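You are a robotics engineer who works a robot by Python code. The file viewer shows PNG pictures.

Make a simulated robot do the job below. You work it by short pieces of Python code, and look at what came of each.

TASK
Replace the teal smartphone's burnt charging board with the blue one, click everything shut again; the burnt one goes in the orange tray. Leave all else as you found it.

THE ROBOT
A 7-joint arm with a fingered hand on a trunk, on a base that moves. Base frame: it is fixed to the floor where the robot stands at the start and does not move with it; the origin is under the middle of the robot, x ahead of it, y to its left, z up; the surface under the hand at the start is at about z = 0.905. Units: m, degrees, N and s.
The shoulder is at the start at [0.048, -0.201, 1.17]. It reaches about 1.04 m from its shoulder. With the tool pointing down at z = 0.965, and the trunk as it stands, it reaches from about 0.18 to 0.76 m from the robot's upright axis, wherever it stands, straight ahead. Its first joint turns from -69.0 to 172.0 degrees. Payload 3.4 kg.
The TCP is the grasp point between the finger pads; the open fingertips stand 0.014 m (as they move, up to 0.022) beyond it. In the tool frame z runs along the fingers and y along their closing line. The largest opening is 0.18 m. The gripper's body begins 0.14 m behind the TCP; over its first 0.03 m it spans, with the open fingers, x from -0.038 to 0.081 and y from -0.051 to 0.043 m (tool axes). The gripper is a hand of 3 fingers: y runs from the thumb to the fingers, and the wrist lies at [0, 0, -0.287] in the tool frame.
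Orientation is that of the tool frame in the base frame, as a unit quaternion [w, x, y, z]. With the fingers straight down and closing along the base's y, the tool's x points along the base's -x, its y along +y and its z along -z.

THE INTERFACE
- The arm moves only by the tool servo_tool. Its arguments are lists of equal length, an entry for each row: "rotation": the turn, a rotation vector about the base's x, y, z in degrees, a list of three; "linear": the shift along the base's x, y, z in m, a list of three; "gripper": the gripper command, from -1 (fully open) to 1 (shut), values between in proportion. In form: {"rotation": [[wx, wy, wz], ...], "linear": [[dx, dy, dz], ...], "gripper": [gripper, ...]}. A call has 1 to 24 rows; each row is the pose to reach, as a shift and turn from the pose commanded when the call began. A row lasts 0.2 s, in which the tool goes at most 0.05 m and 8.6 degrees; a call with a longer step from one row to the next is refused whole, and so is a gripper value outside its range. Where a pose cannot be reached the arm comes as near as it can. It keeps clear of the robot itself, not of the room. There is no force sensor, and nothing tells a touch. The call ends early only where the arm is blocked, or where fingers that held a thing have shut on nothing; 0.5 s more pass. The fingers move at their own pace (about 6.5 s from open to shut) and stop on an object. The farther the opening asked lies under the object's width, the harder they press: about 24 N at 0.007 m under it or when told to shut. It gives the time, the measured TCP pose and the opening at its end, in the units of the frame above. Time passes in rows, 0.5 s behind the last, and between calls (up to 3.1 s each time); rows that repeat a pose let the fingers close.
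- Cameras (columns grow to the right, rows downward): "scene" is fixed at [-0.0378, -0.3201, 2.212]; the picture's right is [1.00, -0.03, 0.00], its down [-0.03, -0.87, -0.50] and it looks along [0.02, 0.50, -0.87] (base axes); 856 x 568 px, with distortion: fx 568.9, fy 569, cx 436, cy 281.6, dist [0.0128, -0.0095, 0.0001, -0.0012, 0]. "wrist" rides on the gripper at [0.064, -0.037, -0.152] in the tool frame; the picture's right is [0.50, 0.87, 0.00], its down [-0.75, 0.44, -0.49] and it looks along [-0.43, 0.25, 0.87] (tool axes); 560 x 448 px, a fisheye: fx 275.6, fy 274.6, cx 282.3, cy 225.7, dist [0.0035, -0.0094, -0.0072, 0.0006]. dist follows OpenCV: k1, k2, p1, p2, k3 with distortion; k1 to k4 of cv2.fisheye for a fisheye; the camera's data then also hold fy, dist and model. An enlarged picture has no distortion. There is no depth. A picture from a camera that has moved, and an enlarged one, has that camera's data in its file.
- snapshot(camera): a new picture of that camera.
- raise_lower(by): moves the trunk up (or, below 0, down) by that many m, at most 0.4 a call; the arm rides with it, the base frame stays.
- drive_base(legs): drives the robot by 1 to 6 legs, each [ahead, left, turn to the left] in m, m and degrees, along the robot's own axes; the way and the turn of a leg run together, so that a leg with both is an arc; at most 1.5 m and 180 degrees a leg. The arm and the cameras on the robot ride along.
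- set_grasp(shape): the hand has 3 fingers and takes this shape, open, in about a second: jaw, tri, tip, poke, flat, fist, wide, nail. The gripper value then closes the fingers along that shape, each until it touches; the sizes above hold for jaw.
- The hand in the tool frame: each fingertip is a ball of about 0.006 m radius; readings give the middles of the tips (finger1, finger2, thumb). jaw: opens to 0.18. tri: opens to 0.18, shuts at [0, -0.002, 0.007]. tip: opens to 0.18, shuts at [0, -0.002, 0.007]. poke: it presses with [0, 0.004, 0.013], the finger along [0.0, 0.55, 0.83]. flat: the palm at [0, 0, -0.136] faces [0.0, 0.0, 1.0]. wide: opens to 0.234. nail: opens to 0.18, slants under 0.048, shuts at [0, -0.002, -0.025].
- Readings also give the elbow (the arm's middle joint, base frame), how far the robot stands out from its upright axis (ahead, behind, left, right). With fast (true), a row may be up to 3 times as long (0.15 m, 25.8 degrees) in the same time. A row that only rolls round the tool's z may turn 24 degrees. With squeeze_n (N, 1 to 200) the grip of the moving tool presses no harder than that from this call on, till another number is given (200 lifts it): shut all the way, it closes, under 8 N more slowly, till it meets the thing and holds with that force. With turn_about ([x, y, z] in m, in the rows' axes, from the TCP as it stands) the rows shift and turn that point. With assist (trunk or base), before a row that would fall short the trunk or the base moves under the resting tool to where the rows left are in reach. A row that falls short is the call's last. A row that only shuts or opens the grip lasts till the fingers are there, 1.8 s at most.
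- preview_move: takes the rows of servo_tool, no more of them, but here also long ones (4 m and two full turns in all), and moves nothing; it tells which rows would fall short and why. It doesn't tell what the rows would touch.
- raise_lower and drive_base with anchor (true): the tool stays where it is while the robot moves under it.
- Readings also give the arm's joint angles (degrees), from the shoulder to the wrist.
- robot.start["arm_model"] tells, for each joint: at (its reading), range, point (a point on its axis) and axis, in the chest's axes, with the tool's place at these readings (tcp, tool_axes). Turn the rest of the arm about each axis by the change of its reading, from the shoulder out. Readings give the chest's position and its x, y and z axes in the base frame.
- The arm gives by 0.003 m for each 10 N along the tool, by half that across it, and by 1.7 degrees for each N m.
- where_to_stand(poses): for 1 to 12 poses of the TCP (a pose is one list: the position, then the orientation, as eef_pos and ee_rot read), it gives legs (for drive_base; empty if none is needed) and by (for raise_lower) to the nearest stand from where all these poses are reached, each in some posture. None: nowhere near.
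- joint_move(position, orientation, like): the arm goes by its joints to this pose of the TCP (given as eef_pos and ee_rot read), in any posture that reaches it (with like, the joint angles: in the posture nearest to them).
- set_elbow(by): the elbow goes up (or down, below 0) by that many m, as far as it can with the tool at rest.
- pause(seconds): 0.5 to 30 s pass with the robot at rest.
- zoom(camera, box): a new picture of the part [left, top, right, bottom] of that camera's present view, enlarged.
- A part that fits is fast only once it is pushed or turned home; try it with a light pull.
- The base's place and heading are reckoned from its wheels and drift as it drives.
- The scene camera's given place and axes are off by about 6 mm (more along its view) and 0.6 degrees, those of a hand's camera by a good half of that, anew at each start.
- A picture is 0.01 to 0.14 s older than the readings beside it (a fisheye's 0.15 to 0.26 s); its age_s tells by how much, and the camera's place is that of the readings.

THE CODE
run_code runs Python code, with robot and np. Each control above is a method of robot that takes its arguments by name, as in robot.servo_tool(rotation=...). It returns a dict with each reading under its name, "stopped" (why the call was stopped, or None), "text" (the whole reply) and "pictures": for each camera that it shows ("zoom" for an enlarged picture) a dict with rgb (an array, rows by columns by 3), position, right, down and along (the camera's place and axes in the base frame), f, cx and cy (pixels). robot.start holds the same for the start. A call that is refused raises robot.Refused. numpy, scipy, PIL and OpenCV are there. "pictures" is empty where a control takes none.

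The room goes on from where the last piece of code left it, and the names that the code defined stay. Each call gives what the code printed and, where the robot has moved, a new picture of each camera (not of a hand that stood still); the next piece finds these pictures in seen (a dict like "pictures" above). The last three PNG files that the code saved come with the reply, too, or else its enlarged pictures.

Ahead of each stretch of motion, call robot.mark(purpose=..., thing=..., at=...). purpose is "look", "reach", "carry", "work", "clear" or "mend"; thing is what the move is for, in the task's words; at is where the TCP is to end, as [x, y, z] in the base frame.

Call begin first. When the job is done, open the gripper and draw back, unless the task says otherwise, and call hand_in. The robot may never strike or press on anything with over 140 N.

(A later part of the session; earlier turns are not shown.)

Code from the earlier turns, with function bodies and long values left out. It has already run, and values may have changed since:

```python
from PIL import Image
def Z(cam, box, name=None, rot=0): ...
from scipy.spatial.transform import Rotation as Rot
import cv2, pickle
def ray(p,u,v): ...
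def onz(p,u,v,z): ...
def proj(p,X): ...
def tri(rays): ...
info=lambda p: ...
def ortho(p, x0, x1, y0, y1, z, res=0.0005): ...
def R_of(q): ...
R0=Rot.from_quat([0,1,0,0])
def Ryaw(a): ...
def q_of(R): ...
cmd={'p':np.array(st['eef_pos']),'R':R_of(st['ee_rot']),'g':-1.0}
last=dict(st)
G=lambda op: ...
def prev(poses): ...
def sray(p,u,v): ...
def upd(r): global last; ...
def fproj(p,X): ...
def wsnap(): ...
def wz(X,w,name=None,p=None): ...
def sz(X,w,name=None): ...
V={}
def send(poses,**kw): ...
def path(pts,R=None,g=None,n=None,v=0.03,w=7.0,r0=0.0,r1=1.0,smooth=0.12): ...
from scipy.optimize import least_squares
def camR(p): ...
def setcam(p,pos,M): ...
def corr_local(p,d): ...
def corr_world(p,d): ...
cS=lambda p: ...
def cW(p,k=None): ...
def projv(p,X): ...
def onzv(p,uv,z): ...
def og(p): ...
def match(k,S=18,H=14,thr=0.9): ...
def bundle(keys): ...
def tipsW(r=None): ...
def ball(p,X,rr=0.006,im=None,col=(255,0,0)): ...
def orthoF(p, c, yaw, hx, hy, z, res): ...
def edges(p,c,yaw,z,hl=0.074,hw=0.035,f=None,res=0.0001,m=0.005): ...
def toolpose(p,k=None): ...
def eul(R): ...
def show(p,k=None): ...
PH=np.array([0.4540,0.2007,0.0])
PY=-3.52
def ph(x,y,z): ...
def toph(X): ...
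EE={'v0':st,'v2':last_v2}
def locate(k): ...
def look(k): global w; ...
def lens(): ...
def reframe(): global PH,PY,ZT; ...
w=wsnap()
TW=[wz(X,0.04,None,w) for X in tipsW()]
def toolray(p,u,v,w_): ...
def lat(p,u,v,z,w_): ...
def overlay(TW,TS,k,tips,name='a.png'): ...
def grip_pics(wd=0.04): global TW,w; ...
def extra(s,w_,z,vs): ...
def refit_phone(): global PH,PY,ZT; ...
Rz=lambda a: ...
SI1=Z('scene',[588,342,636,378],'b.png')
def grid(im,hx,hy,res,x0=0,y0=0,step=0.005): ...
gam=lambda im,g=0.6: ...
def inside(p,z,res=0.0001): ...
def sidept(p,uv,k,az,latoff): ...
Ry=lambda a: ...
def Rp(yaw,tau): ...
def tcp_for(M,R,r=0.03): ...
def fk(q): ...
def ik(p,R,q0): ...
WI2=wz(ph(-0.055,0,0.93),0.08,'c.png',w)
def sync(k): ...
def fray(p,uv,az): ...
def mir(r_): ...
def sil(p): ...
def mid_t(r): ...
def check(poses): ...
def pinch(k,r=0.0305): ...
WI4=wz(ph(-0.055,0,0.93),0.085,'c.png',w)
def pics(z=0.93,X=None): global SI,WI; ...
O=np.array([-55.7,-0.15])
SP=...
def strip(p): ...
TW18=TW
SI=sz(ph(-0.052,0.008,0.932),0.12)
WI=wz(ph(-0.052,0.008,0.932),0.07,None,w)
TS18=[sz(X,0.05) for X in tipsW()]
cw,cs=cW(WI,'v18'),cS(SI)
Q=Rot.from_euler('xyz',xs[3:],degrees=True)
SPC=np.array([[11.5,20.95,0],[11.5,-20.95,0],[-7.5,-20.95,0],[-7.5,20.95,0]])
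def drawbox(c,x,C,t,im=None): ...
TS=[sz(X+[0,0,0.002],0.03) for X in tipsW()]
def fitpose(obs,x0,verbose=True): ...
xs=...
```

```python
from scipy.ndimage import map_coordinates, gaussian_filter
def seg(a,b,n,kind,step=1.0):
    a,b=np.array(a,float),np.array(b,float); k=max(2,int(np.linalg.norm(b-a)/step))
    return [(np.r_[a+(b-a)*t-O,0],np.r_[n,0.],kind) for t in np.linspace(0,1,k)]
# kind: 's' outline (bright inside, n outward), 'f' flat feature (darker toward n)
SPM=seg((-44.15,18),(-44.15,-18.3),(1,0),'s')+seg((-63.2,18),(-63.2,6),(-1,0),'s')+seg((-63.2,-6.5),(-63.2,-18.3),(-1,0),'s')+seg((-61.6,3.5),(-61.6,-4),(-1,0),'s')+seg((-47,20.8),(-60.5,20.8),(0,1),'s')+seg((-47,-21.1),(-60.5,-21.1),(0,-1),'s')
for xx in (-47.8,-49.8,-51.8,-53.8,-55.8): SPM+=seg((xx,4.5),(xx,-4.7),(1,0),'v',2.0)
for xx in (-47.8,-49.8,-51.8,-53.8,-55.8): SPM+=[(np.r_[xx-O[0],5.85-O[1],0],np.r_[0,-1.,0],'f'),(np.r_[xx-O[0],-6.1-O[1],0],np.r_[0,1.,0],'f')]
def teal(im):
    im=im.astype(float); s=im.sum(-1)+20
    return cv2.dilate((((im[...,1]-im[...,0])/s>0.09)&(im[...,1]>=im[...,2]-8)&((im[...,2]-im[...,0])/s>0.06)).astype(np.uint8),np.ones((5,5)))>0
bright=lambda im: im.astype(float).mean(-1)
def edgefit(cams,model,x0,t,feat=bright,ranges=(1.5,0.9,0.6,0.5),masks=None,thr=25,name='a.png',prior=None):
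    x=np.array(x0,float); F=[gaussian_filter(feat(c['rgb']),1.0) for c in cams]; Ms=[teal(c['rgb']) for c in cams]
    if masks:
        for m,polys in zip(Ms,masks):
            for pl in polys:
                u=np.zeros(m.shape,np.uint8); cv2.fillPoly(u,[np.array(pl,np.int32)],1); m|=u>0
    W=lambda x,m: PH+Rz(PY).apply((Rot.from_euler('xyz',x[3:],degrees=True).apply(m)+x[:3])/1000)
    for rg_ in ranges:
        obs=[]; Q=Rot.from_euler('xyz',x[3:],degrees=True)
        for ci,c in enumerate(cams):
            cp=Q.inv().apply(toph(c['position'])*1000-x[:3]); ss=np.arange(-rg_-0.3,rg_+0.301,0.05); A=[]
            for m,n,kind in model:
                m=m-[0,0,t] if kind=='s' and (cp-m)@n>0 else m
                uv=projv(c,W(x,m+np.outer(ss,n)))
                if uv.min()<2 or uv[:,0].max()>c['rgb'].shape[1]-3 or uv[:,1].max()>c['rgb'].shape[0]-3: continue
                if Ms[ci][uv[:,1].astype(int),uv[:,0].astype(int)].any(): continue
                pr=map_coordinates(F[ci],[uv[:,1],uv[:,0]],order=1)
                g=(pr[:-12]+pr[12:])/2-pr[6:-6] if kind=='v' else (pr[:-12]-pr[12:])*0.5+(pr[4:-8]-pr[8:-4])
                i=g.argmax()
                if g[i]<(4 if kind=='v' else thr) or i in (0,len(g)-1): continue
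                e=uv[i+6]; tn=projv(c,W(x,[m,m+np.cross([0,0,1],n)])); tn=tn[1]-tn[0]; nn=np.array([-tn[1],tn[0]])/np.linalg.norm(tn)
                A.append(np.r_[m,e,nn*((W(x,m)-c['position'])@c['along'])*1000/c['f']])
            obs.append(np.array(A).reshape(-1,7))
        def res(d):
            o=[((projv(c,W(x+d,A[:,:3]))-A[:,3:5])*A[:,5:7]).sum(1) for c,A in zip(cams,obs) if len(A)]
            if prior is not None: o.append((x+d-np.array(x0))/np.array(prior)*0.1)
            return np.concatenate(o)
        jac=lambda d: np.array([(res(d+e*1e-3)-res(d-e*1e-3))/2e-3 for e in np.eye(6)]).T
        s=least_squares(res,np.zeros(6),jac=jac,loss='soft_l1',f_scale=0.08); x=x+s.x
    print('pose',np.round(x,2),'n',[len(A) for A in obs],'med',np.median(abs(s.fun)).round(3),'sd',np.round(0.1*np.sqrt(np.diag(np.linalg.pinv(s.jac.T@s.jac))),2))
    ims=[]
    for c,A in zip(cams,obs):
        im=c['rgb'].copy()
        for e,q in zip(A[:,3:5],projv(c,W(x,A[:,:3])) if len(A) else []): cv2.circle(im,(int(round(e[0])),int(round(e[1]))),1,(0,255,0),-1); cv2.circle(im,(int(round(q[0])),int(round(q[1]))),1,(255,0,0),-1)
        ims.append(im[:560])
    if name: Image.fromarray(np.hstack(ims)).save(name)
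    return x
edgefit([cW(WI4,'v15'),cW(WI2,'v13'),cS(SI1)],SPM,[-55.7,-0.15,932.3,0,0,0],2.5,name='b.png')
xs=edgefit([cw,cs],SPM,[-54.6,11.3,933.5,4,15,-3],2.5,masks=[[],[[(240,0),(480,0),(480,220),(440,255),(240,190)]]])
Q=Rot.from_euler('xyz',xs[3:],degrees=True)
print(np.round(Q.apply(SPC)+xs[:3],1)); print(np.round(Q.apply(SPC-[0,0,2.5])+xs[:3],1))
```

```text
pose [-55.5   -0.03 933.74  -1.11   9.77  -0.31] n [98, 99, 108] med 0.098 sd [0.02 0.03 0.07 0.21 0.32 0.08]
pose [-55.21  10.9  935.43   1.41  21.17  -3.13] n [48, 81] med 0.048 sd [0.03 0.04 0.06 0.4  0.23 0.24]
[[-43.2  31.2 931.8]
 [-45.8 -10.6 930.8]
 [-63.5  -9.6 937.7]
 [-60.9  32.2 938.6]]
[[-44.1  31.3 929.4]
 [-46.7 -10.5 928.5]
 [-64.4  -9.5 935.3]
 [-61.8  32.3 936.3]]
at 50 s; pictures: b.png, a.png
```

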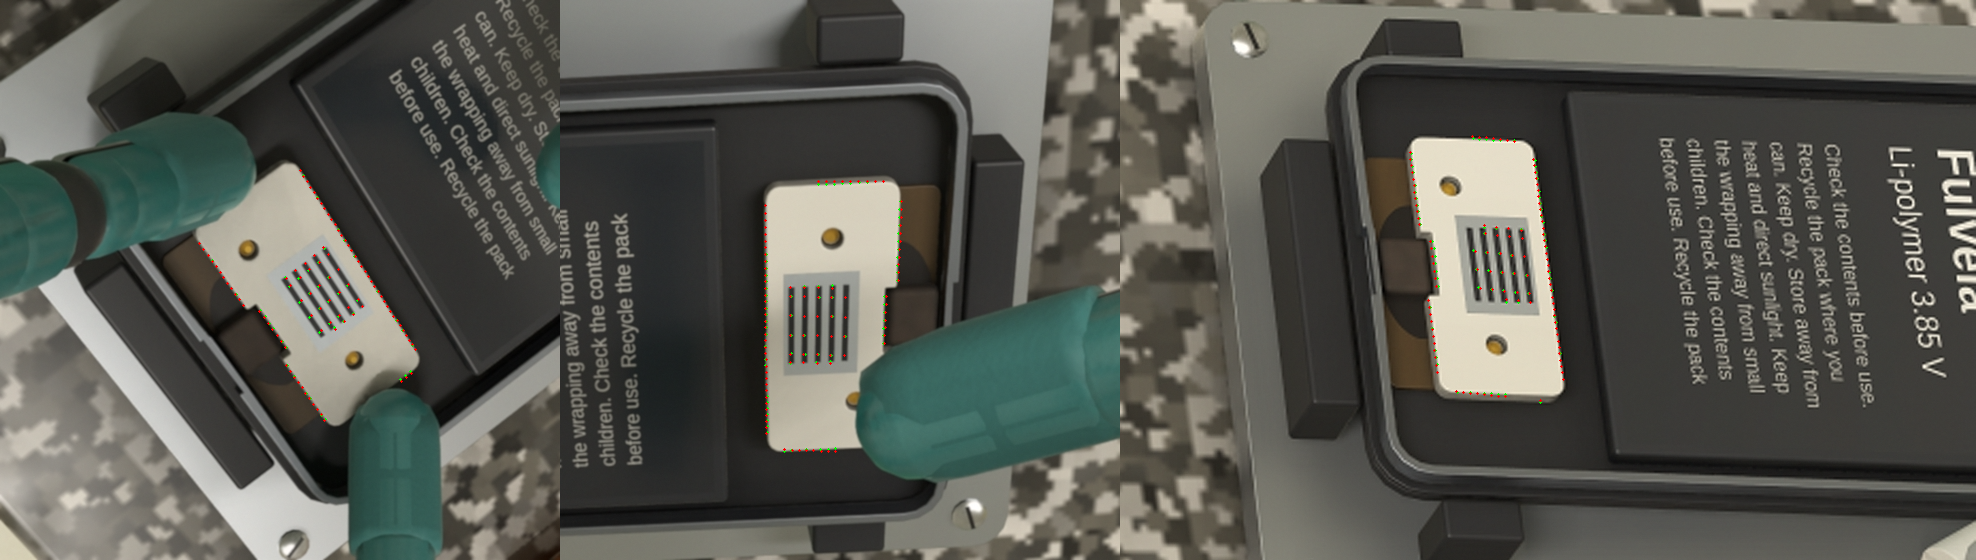

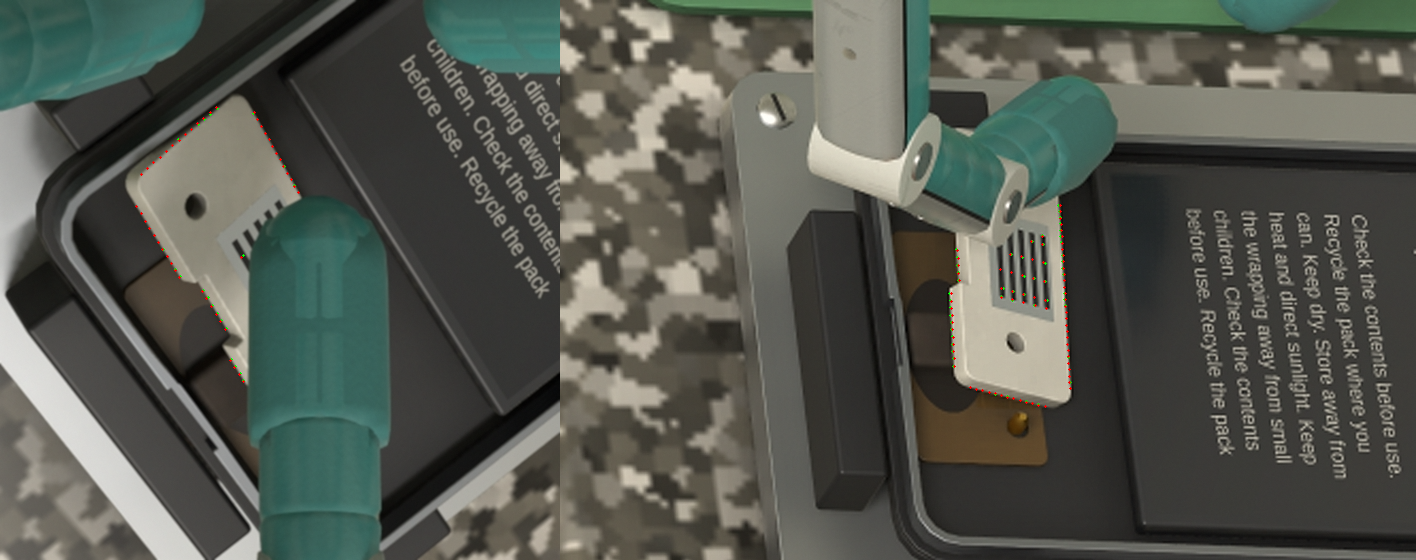

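```python
lg=lambda im: 100*np.log(np.clip(im.astype(float).mean(-1),45,125))
lg2=lambda im: 100*np.log(im.astype(float).mean(-1)+5)
for f_ in (lg,lg2):
  for t in (2.5,2.9):
    edgefit([cW(WI4,'v15'),cW(WI2,'v13'),cS(SI1)],SPM,[-55.7,-0.15,932.3,0,0,0],t,feat=f_,ranges=(0.5,0.5,0.4),name=None)
    xs=edgefit([cw,cs],SPM,[-55,11,934.8,2,17,-3],t,feat=f_,ranges=(0.9,0.6,0.5),masks=[[],[[(240,0),(480,0),(480,220),(440,255),(240,190)]]],name=None)
def rect(c,x,res=0.08):
    Q=Rot.from_euler('xyz',x[3:],degrees=True); X,Y=np.meshgrid(np.arange(16,-12,-res),np.arange(26,-26,-res),indexing='ij')
    P_=PH+Rz(PY).apply((Q.apply(np.stack([X,Y,0*X],-1).reshape(-1,3))+x[:3])/1000); uv=projv(c,P_).reshape(*X.shape,2).astype(np.float32)
    return cv2.remap(c['rgb'],uv[...,0],uv[...,1],cv2.INTER_CUBIC)
x_seat=np.array([-55.7,-0.15,932.3,0,0,0])
Image.fromarray(np.vstack([np.hstack([rect(cW(WI4,'v15'),x_seat),rect(cS(SI1),x_seat)]),np.hstack([rect(cw,xs),rect(cs,xs)])])).save('a.png')
Q=Rot.from_euler('xyz',xs[3:],degrees=True)
print(np.round(Q.apply(SPC)+xs[:3],1)); print(np.round(Q.apply(SPC-[0,0,2.7])+xs[:3],1))
```

```text
pose [-55.71  -0.15 932.58   0.33   0.85   0.07] n [101, 108, 122] med 0.047 sd [0.01 0.02 0.04 0.13 0.32 0.05]
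pose [-55.23  10.94 935.28   1.24  20.19  -3.17] n [50, 82] med 0.075 sd [0.03 0.05 0.07 0.43 0.25 0.25]
pose [-55.69  -0.13 932.75  -0.08   1.87   0.02] n [99, 108, 122] med 0.047 sd [0.01 0.02 0.04 0.13 0.31 0.05]
pose [-55.14  10.92 935.54   0.87  21.58  -3.35] n [48, 82] med 0.077 sd [0.03 0.05 0.09 0.45 0.25 0.27]
pose [-55.7   -0.14 932.48   0.24   0.51   0.03] n [101, 108, 122] med 0.049 sd [0.01 0.02 0.04 0.13 0.34 0.05]
pose [-55.03  11.32 934.43   1.66  19.76  -2.78] n [50, 82] med 0.055 sd [0.02 0.05 0.08 0.5  0.21 0.26]
pose [-55.67  -0.12 932.63  -0.12   1.55  -0.01] n [103, 108, 122] med 0.049 sd [0.01 0.02 0.04 0.13 0.32 0.05]
pose [-54.9   11.36 934.51   0.62  21.02  -3.29] n [51, 82] med 0.046 sd [0.02 0.04 0.07 0.44 0.19 0.24]
[[-42.9  31.6 930.6]
 [-45.5 -10.2 930.2]
 [-63.2  -9.2 937. ]
 [-60.6  32.7 937.4]]
[[-43.9  31.7 928.1]
 [-46.4 -10.1 927.7]
 [-64.1  -9.1 934.5]
 [-61.6  32.8 934.9]]
at 50 s; pictures: a.png
```

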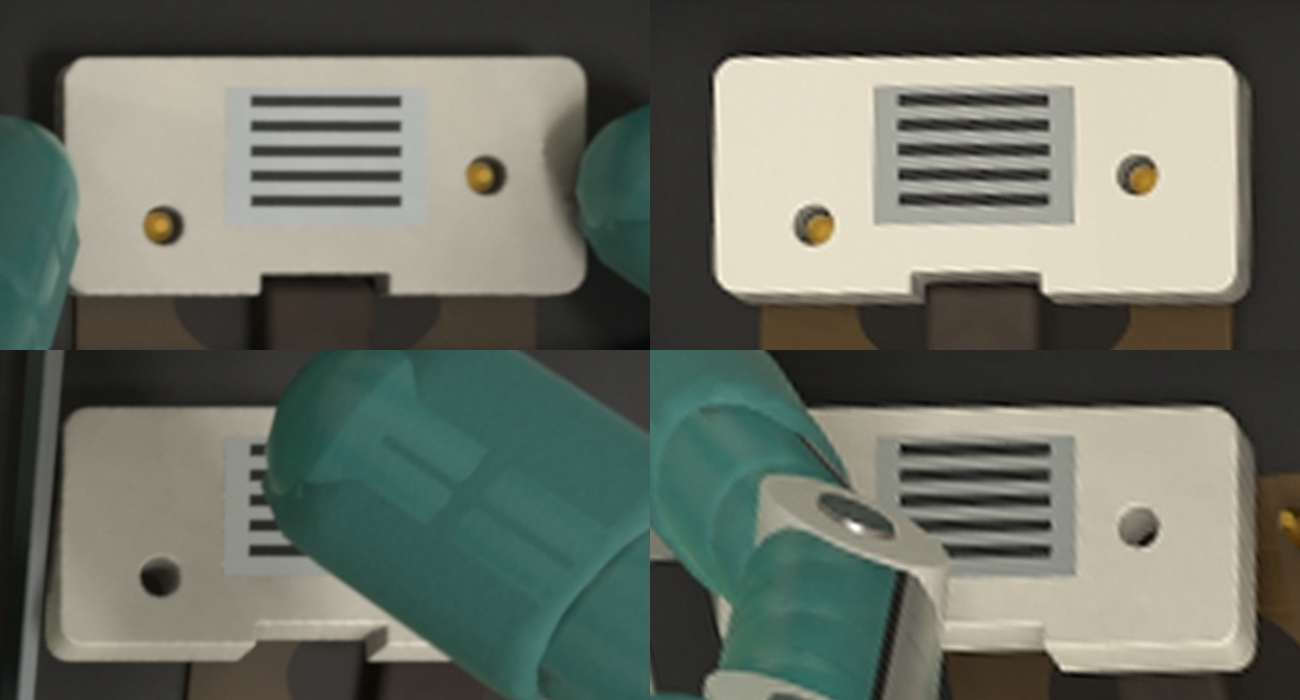

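```python
import os,glob,json
fs=sorted(glob.glob('*_zoom.png')); print(len(fs),fs[-3:])
print(Image.open(fs[-1]).info)
```

```text
0 []
Traceback (most recent call last):
  File "code53", line 3, in <module>
    print(Image.open(fs[-1]).info)
                     ~~^^^^
IndexError: list index out of range
at 50 s; pictures: none, as the robot has not moved
```

```python
print(os.getcwd(),os.listdir('.'))
fs=sorted(glob.glob('*/*_zoom.png')); print(len(fs),fs[-3:])
if fs: print(Image.open(fs[-1]).info)
```

```text
/workdir/runs/start0 ['now.json', '.link', '.new', 'a.png', '.mark', 'c.png', '.shown', 'printed.txt', 'pics', 'b.png']
261 ['pics/351_zoom.png', 'pics/352_zoom.png', 'pics/353_zoom.png']
{}
at 50 s; pictures: none, as the robot has not moved
```

```python
al=sorted(os.listdir('pics')); print(al[-100:])
ims=[]
for f_ in fs[-66:]:
    im=np.array(Image.open(f_).convert('RGB').resize((140,140))); cv2.putText(im,f_[5:8],(2,16),0,0.6,(255,0,0),2); ims.append(im)
Image.fromarray(np.vstack([np.hstack(ims[i*11:(i+1)*11]) for i in range(6)])).save('a.png')
```

```text
['305_zoom.json', '305_zoom.png', '306_zoom.json', '306_zoom.png', '307_zoom.json', '307_zoom.png', '308_wrist.json', '308_wrist.png', '309_zoom.json', '309_zoom.png', '310_zoom.json', '310_zoom.png', '311_zoom.json', '311_zoom.png', '312_zoom.json', '312_zoom.png', '313_zoom.json', '313_zoom.png', '314_scene.json', '314_scene.png', '314_wrist.json', '314_wrist.png', '316_wrist.json', '316_wrist.png', '317_zoom.json', '317_zoom.png', '318_zoom.json', '318_zoom.png', '319_zoom.json', '319_zoom.png', '320_zoom.json', '320_zoom.png', '321_zoom.json', '321_zoom.png', '322_wrist.json', '322_wrist.png', '323_zoom.json', '323_zoom.png', '324_zoom.json', '324_zoom.png', '325_zoom.json', '325_zoom.png', '326_zoom.json',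 '326_zoom.png', '327_zoom.json', '327_zoom.png', '328_scene.json', '328_scene.png', '328_wrist.json', '328_wrist.png', '329_zoom.json', '329_zoom.png', '330_zoom.json', '330_zoom.png', '332_wrist.json', '332_wrist.png', '333_zoom.json', '333_zoom.png', '334_zoom.json', '334_zoom.png', '335_zoom.json', '335_zoom.png', '336_zoom.json', '336_zoom.png', '337_zoom.json', '337_zoom.png', '338_zoom.json', '338_zoom.png', '339_wrist.json', '339_wrist.png', '340_zoom.json', '340_zoom.png', '341_zoom.json', '341_zoom.png', '342_zoom.json', '342_zoom.png', '343_zoom.json', '343_zoom.png', '344_zoom.json', '344_zoom.png', '345_scene.json', '345_scene.png', '345_wrist.json', '345_wrist.png', '346_zoom.json', '346_zoom.png', '347_zoom.json', '347_zoom.png', '348_zoom.json', '348_zoom.png', '349_zoom.json', '349_zoom.png', '350_zoom.json', '350_zoom.png', '351_zoom.json', '351_zoom.png', '352_zoom.json', '352_zoom.png', '353_zoom.json', '353_zoom.png']
at 50 s; pictures: a.png
```

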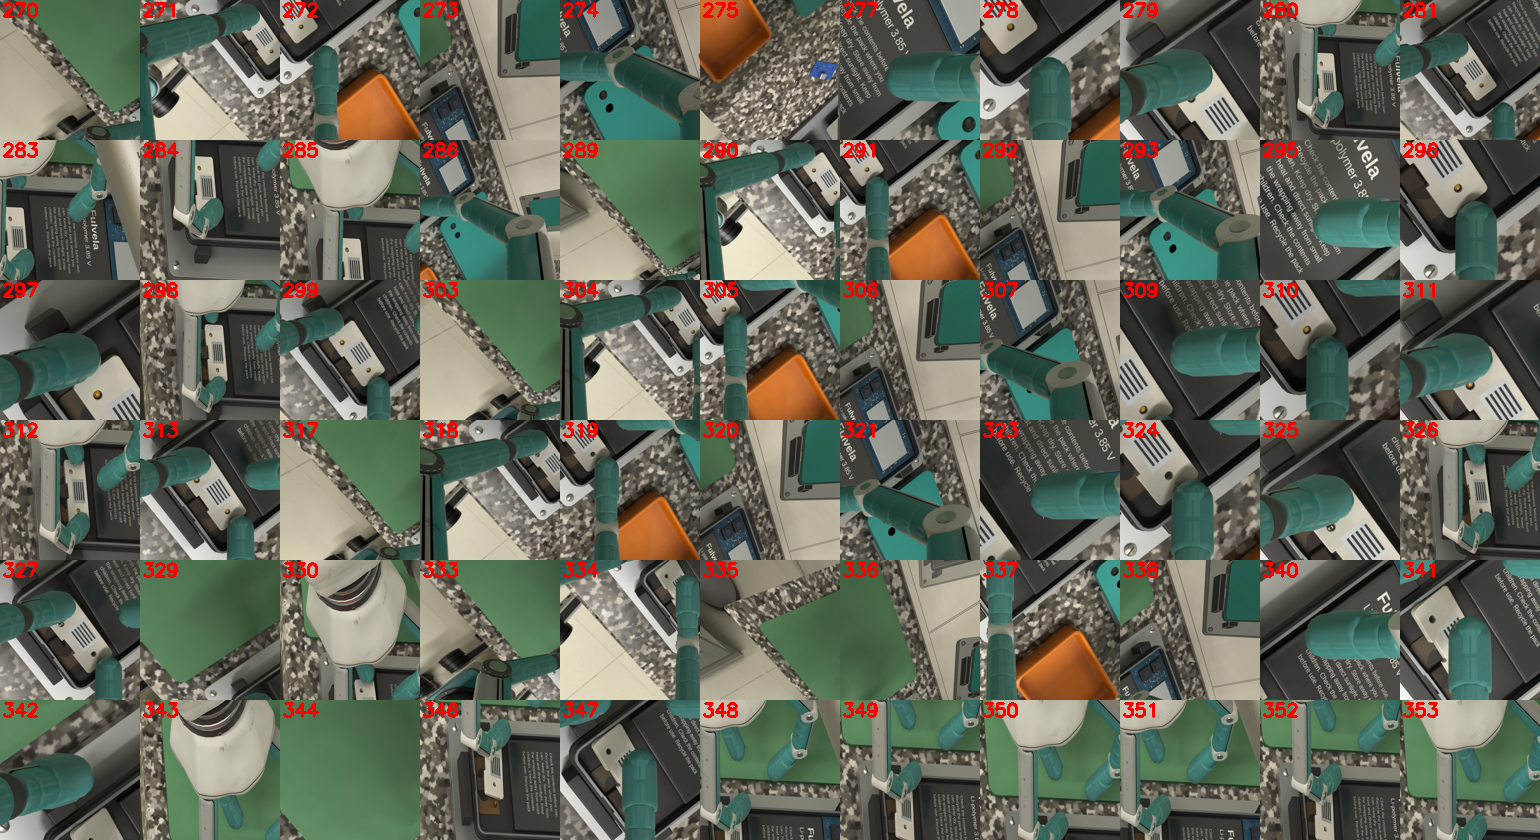

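```python
def load(n,c='zoom'):
    d=json.load(open('pics/%03d_%s.json'%(n,c))); d={k:(np.array(v) if isinstance(v,list) else v) for k,v in d.items()}
    d['rgb']=np.array(Image.open('pics/%03d_%s.png'%(n,c)).convert('RGB')); return d
x_fall=xs.copy(); cw18,cs18=cw,cs
c16=[cW(load(313),'v16'),cS(load(312))]; c17=[cW(load(327),'v17'),cS(load(326))]; c15=[cW(load(299),'v15'),cS(load(298))]
x16=edgefit(c16,SPM,x_seat,2.8,feat=lg2,ranges=(0.9,0.6,0.5),name=None)
x17=edgefit(c17,SPM,[-54.43,-0.95,942.77,-1.7,-3.8,1.88],2.8,feat=lg2,ranges=(0.9,0.9,0.6,0.5),name=None)
Image.fromarray(np.vstack([np.hstack([rect(c,x16) for c in c16]),np.hstack([rect(c,x17) for c in c17])])).save('a.png')
def crop(c,X,half=0.011,n=400):
    u,v=proj(c,X); h=half*c['f']/((X-c['position'])@c['along']); s=n/2/h
    q=dict(c); q['rgb']=cv2.warpAffine(gam(c['rgb'],0.75),np.array([[s,0,n/2-s*u],[0,s,n/2-s*v]]),(n,n),flags=cv2.INTER_CUBIC)
    q['f']=c['f']*s; q['cx']=n/2+s*(c['cx']-u); q['cy']=n/2+s*(c['cy']-v); return q
def balls(cams,Ts): return np.hstack([ball(crop(c,ph(*(np.array(T)/1000))),ph(*(np.array(T)/1000)),0.0062) for T in Ts for c in cams])
Image.fromarray(np.vstack([balls(c15,[[-55.7,-25.8,935.9],[-56,27,936]]),balls(c16,[[-53.3,-23.5,937.9],[-53.4,21.6,938.3]]),balls(c17,[[-50.6,-22.7,949.6],[-52.8,20.7,949.0]])])).save('b.png')
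```

```text
pose [-55.68  -0.15 932.53   0.47   1.41   0.42] n [93, 95] med 0.048 sd [0.02 0.03 0.06 0.4  0.38 0.12]
pose [-54.81  -1.36 943.98  -1.16   0.34   3.09] n [85, 95] med 0.054 sd [0.02 0.05 0.08 0.38 0.38 0.11]
at 50 s; pictures: a.png, b.png
```

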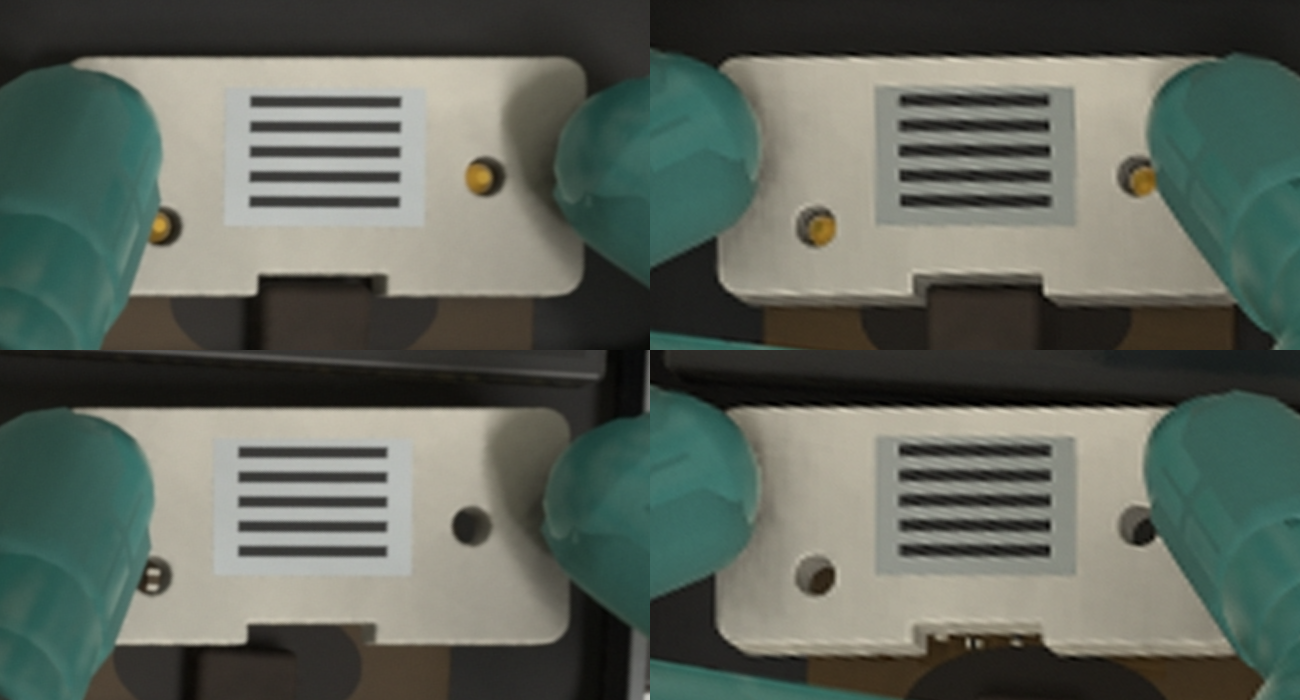

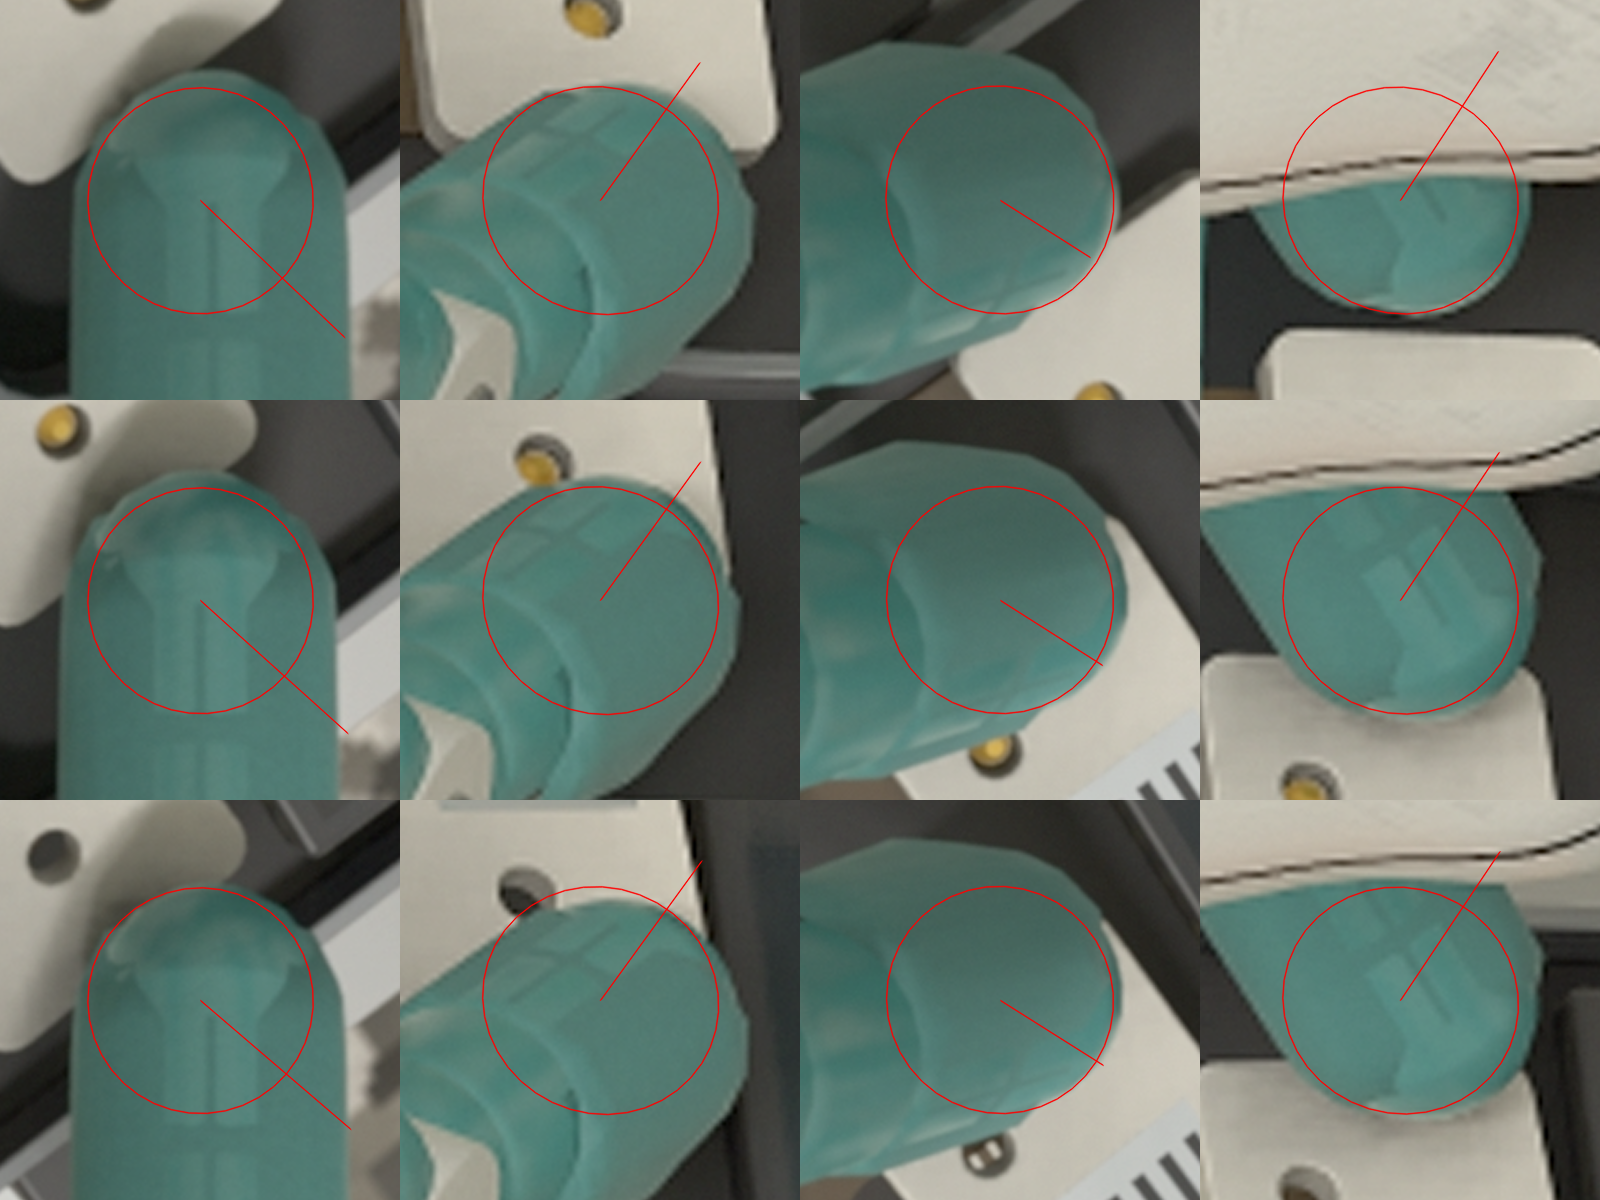

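```python
Rx=lambda a: Rot.from_euler('x',a,degrees=True)
def Rp(yaw,tau,roll=0): return Rz(yaw)*Rx(roll)*Ry(-tau)*Rz(210)*R0
xf=x_fall-[0,0,0.5,0,0,0]; Q=Rot.from_euler('xyz',xf[3:],degrees=True)
print(Q.apply([[-5.3,27.35,0.3],[-5.3,-27.35,0.3],[-5.3,0,0.3]])+xf[:3])
Mg=Q.apply([-5.3,0,0.3])+xf[:3]; Mg[2]=936.75
Rg=Rp(PY-3.3,10,0.8); tg=tcp_for(ph(*(Mg/1000)),Rg,0.0316)
sync('v18'); cmd['p']=np.array([0.4128,0.2447,0.9712])
robot.mark(purpose='mend',thing="speaker plate over the charging board",at=tg.tolist())
r=send(path([tg+[0,0,0.02],tg+[0,0,0.006]],Rg,G(0.058),n=8,r1=0.75))
P,R=look('v19'); pinch('v19',0.0354); pics(X=ph(-0.055,0.01,0.934))
x19=edgefit([cW(WI,'v19'),cS(SI)],SPM,x_fall,2.8,feat=lg2,ranges=(0.9,0.6,0.5),name=None)
```

```text
[[-58.0534  38.9268 936.468 ]
 [-61.4062 -15.6675 935.9116]
 [-59.7298  11.6296 936.1898]]
t 52.3 pos [0.4104, 0.2152, 0.9527] rot [  13.46   -3.37 -156.42] op 0.0578 stopped None
  tips [[0.0311, 0.0179, 0.0064], [-0.0302, 0.019, 0.007], [-0.0003, -0.0355, 0.0073]] q [107.2, 24.8, -90.2, 116.8, -88.3, 90.4, -21.0]
  cmd [0.4096 0.215  0.9524] err mm [0.83 0.19 0.31]
v19 n 137 true tool [0.4098 0.2156 0.953 ] [  -0.45   -9.97 -156.97] in phone [-45.2276  11.3052 952.9649] vs cmd mm [0.23 0.62 0.58] [-0.06  0.05 -0.14]
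nominal tips [[-9.2, 9.2, 952.2], [-63.3, -18.2, 942.6], [-59.6, 43.0, 943.4]]
read tips [[-8.8, 9.2, 952.9], [-62.3, -19.1, 942.8], [-59.8, 43.0, 943.1]]
pose [-54.93  11.41 934.22   0.17  20.25  -3.52] n [109, 43] med 0.045 sd [0.02 0.03 0.05 0.24 0.29 0.1 ]
at 52 s; pictures: scene, wrist, a.png, b.png, c.png
```

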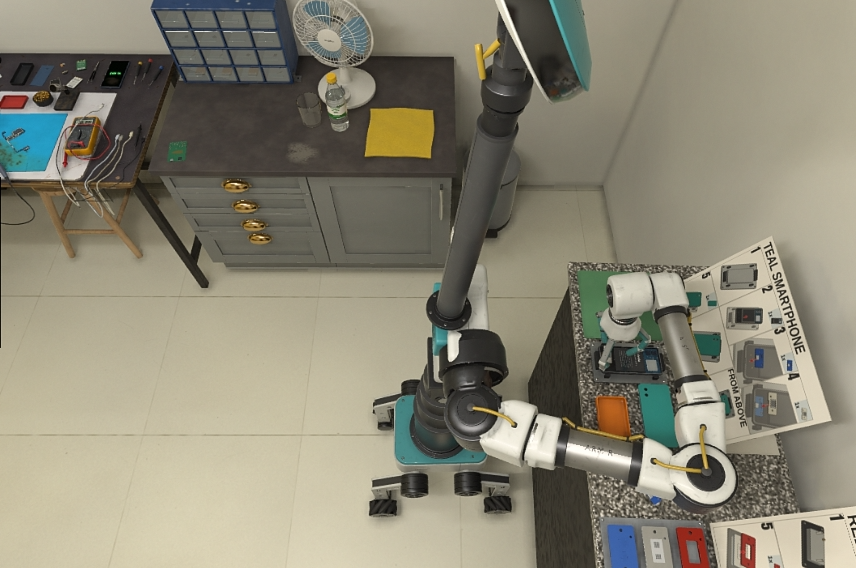

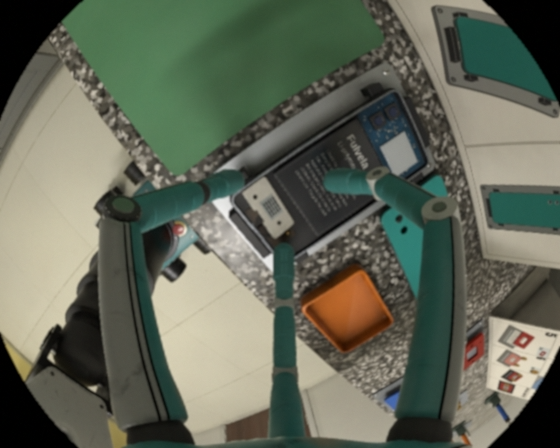

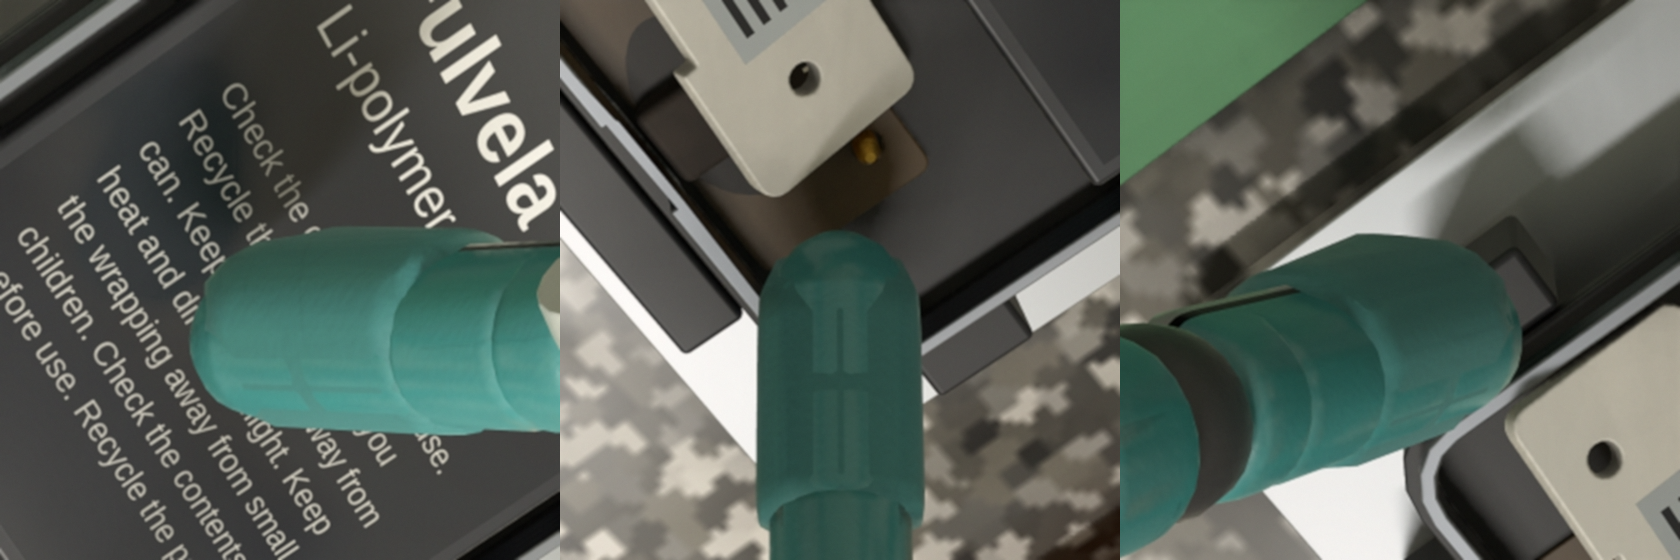

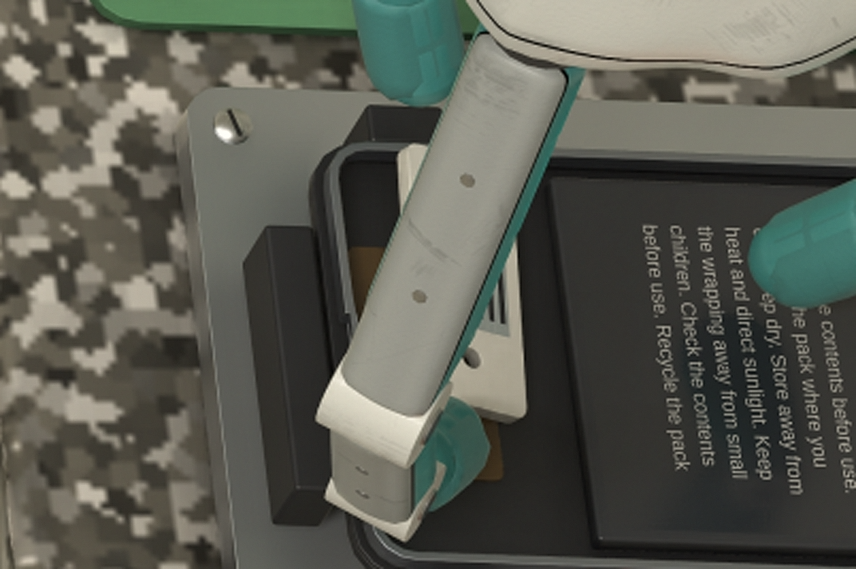

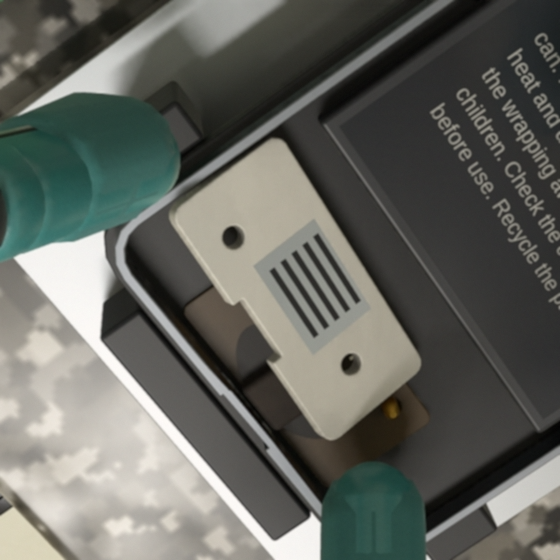

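```python
cmd['p']=P.copy()
tg=P+Rz(PY).apply([0,-0.0007,-0.0064])
r=send(path([tg],n=3)+[(tg,cmd['R'],cmd['g'])]+[(tg,cmd['R'],G(0.030))]*3,squeeze_n=7)
P,R=look('v20'); pinch('v20',0.0316); pics(X=ph(-0.055,0.01,0.934))
x20=edgefit([cW(WI,'v20'),cS(SI)],SPM,x19,2.8,feat=lg2,ranges=(0.9,0.9,0.6,0.5),name=None)
```

```text
t 54.4 pos [0.4101, 0.2157, 0.9466] rot [  13.47   -3.37 -156.54] op 0.0392 stopped None
  tips [[0.0116, 0.0071, 0.0043], [-0.0223, 0.0166, 0.0063], [-0.0002, -0.0259, 0.0062]] q [106.7, 24.7, -90.5, 116.9, -88.9, 90.1, -20.8]
  cmd [0.4098 0.2149 0.9466] err mm [0.35 0.76 0.04]
v20 n 149 true tool [0.4091 0.2157 0.9469] [  -0.45   -9.93 -157.04] in phone [-45.8976  11.3416 946.8663] vs cmd mm [-0.62  0.78  0.3 ] [-0.06  0.09 -0.21]
nominal tips [[-13.6, 9.4, 945.4], [-61.9, -15.0, 936.9], [-58.5, 39.7, 937.6]]
read tips [[-31.8, 10.2, 945.0], [-57.2, -13.4, 938.4], [-56.4, 34.5, 938.8]]
pose [-55.7   11.08 933.93   5.96  -2.9   -8.37] n [28, 20] med 0.197 sd [0.04 0.07 0.32 0.56 2.98 0.24]
at 54 s; pictures: scene, wrist, a.png, b.png, c.png
```

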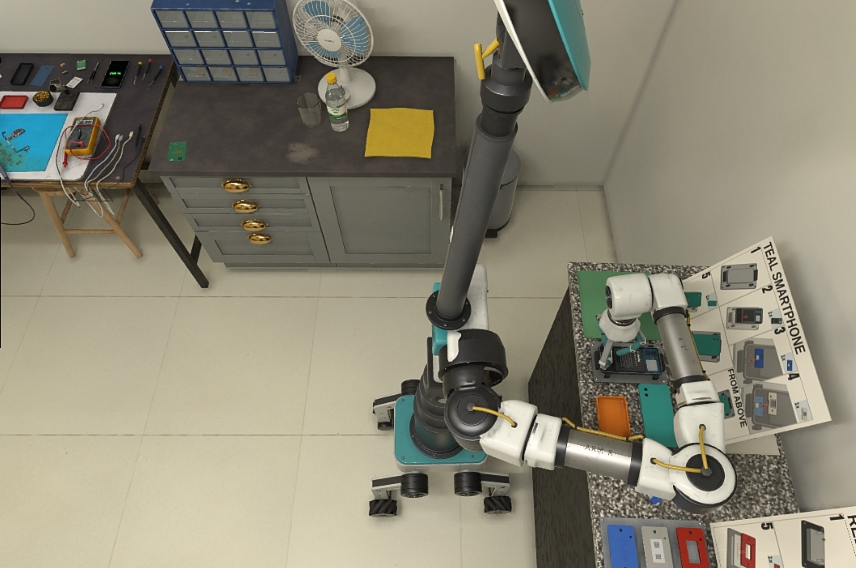

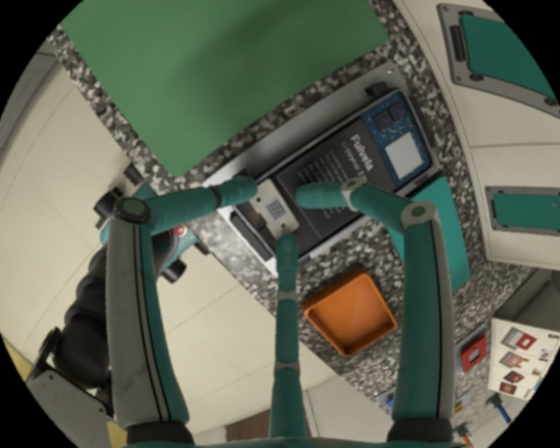

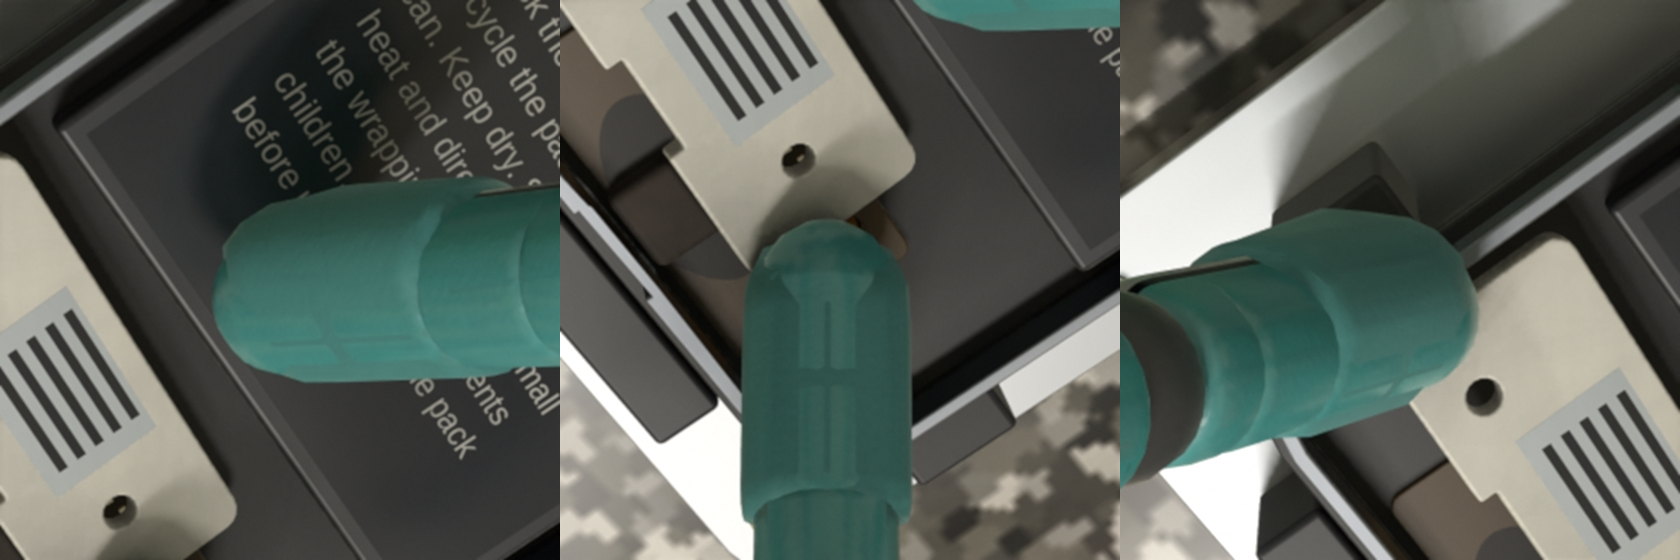

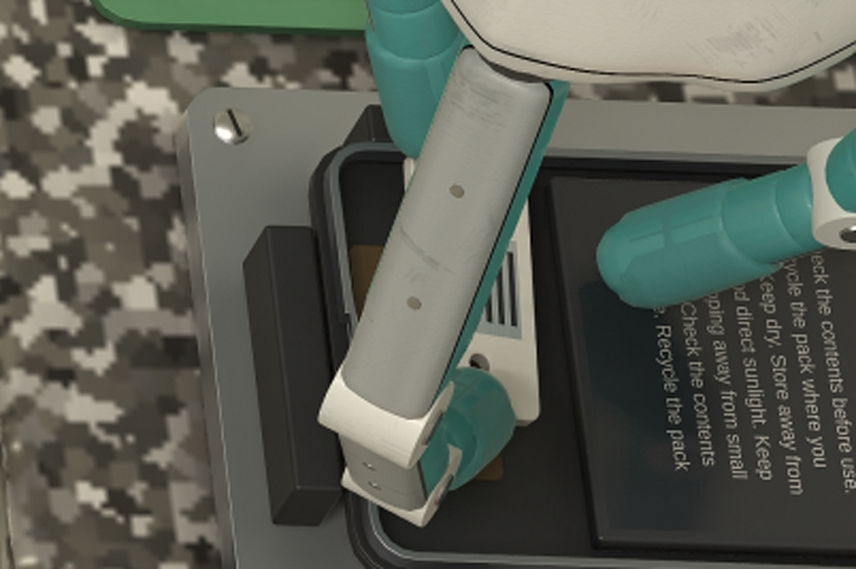

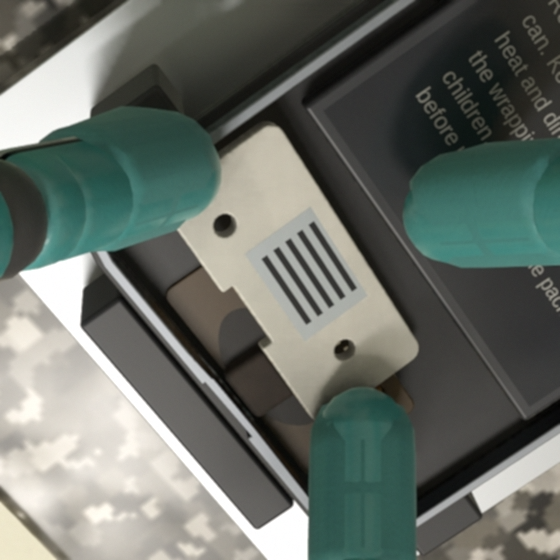

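```python
def rel(x,k):
    P_,R_=toolpose(V[k][0],k); T=toph(P_+R_.apply(EE[k]['fingertips']))*1000
    print('tips in part frame',np.round(Rot.from_euler('xyz',x[3:],degrees=True).inv().apply(T-x[:3]),1).tolist()); return T
c20=[cW(WI,'v20'),cS(SI)]
x20=fitpose([(c20[0],SP[k],uv) for k,uv in dict(A=(224.5,225.5),B=(345,349.5),g1=(312,208),g2=(368,299),g3=(306,340),g4=(247,251)).items()]+[(c20[1],SP[k],uv) for k,uv in dict(B=(480,363),g2=(522,340)).items()],x19)
x20=edgefit(c20,SPM,x20,2.8,feat=lg2,ranges=(0.9,0.9,0.6,0.5),name=None,masks=[[],[[(470,45),(570,85),(450,390),(320,420)]]])
T=rel(x20,'v20')
Image.fromarray(np.hstack([rect(c,x20) for c in c20])).save('a.png')
Image.fromarray(balls(c20,T[1:])).save('b.png')
```

```text
pose [-53.81  10.4  934.21   2.54   7.09  -3.37] rms 0.164 sd [0.04 0.05 0.15 0.61 1.09 0.2 ] 
 res [ 0.21 -0.15  0.02  0.21  0.04 -0.08  0.12 -0.3  -0.22  0.08 -0.24  0.23 -0.05  0.15  0.1  -0.09]
pose [-53.92  10.44 934.11   2.92  10.9   -2.6 ] n [105, 45] med 0.041 sd [0.02 0.04 0.08 0.21 0.45 0.08]
tips in part frame [[19.7, 1.5, 14.8], [-3.0, -23.8, 5.0], [-4.4, 24.1, 2.7]]
at 54 s; pictures: a.png, b.png
```

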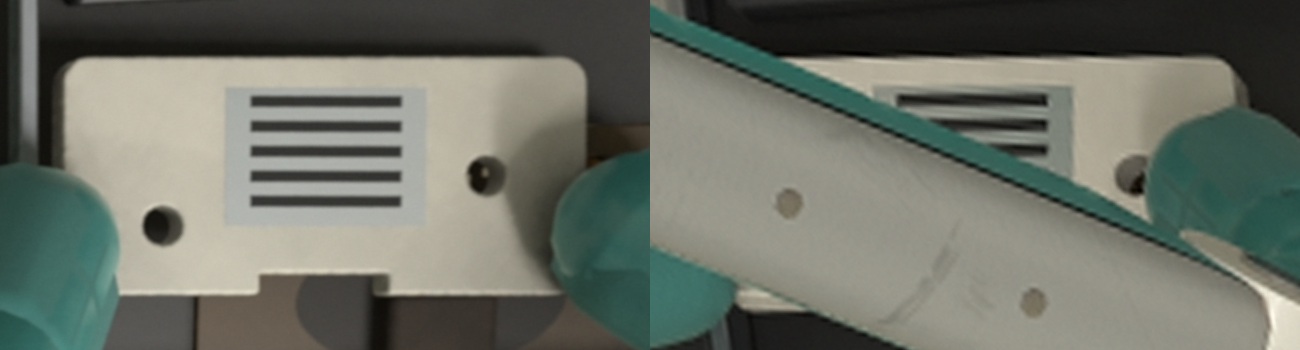

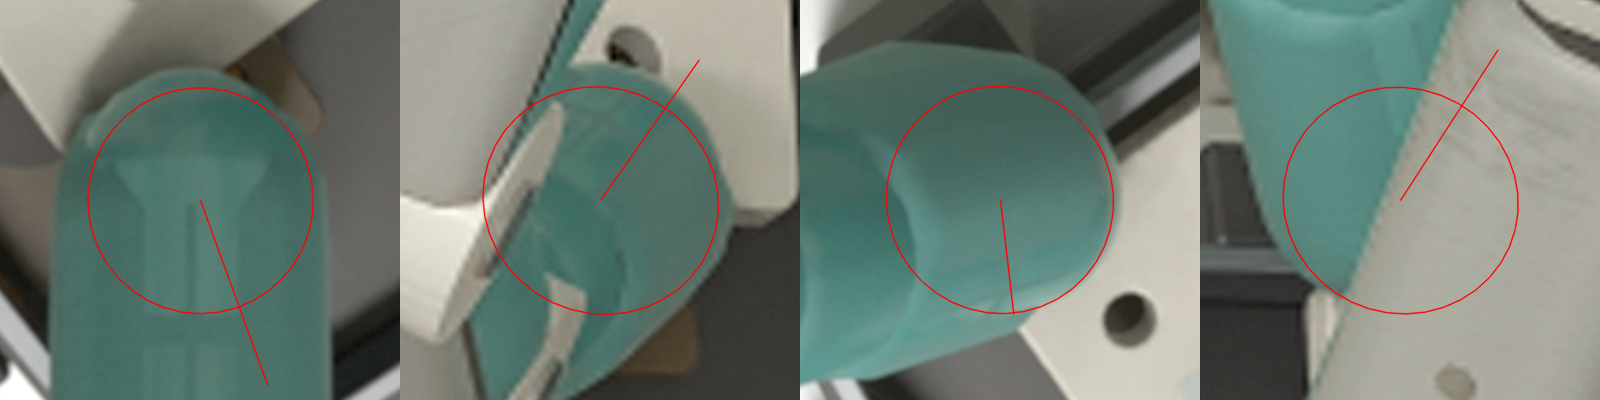

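```python
def about(Xw,dR,shift=(0,0,0)):
    return np.array(Xw)+dR.apply(cmd['p']-Xw)+Rz(PY).apply(shift), dR*cmd['R']
def Rph(rx=0,ry=0,rz=0): return Rz(PY)*Rot.from_euler('xyz',[rx,ry,rz],degrees=True)*Rz(-PY)
tg,Rn=about(ph(-0.057,-0.004,0.932),Rph(rx=3.4),(-0.0008,-0.0005,0))
r=send([(cmd['p'],cmd['R'],G(0.024))]+path([tg],Rn,G(0.024),n=4)+[(tg,Rn,G(0.024))],squeeze_n=12)
P,R=look('v21'); pinch('v21',0.0316); pics(X=ph(-0.055,0.01,0.934))
```

```text
t 55.8 pos [0.4085, 0.2143, 0.9453] rot [  14.78    0.96 -156.8 ] op 0.0339 stopped None
  tips [[0.0038, 0.0015, -0.0007], [-0.0148, 0.0177, 0.0064], [-0.0001, -0.0227, 0.0063]] q [105.8, 27.7, -89.5, 119.0, -89.7, 87.8, -21.0]
  cmd [0.4089 0.2136 0.9474] err mm [-0.37  0.7  -2.11]
v21 n 141 true tool [0.4085 0.2138 0.9463] [   2.46  -10.07 -157.16] in phone [-46.3673   9.3845 946.2757] vs cmd mm [-0.33  0.19 -1.13] [-0.55  0.16 -0.34]
nominal tips [[-14.1, 7.4, 944.7], [-62.4, -16.3, 935.0], [-59.0, 38.2, 938.5]]
read tips [[-42.5, 9.6, 947.7], [-50.6, -12.6, 937.8], [-55.3, 30.1, 939.4]]
at 56 s; pictures: scene, wrist, a.png, b.png, c.png
```

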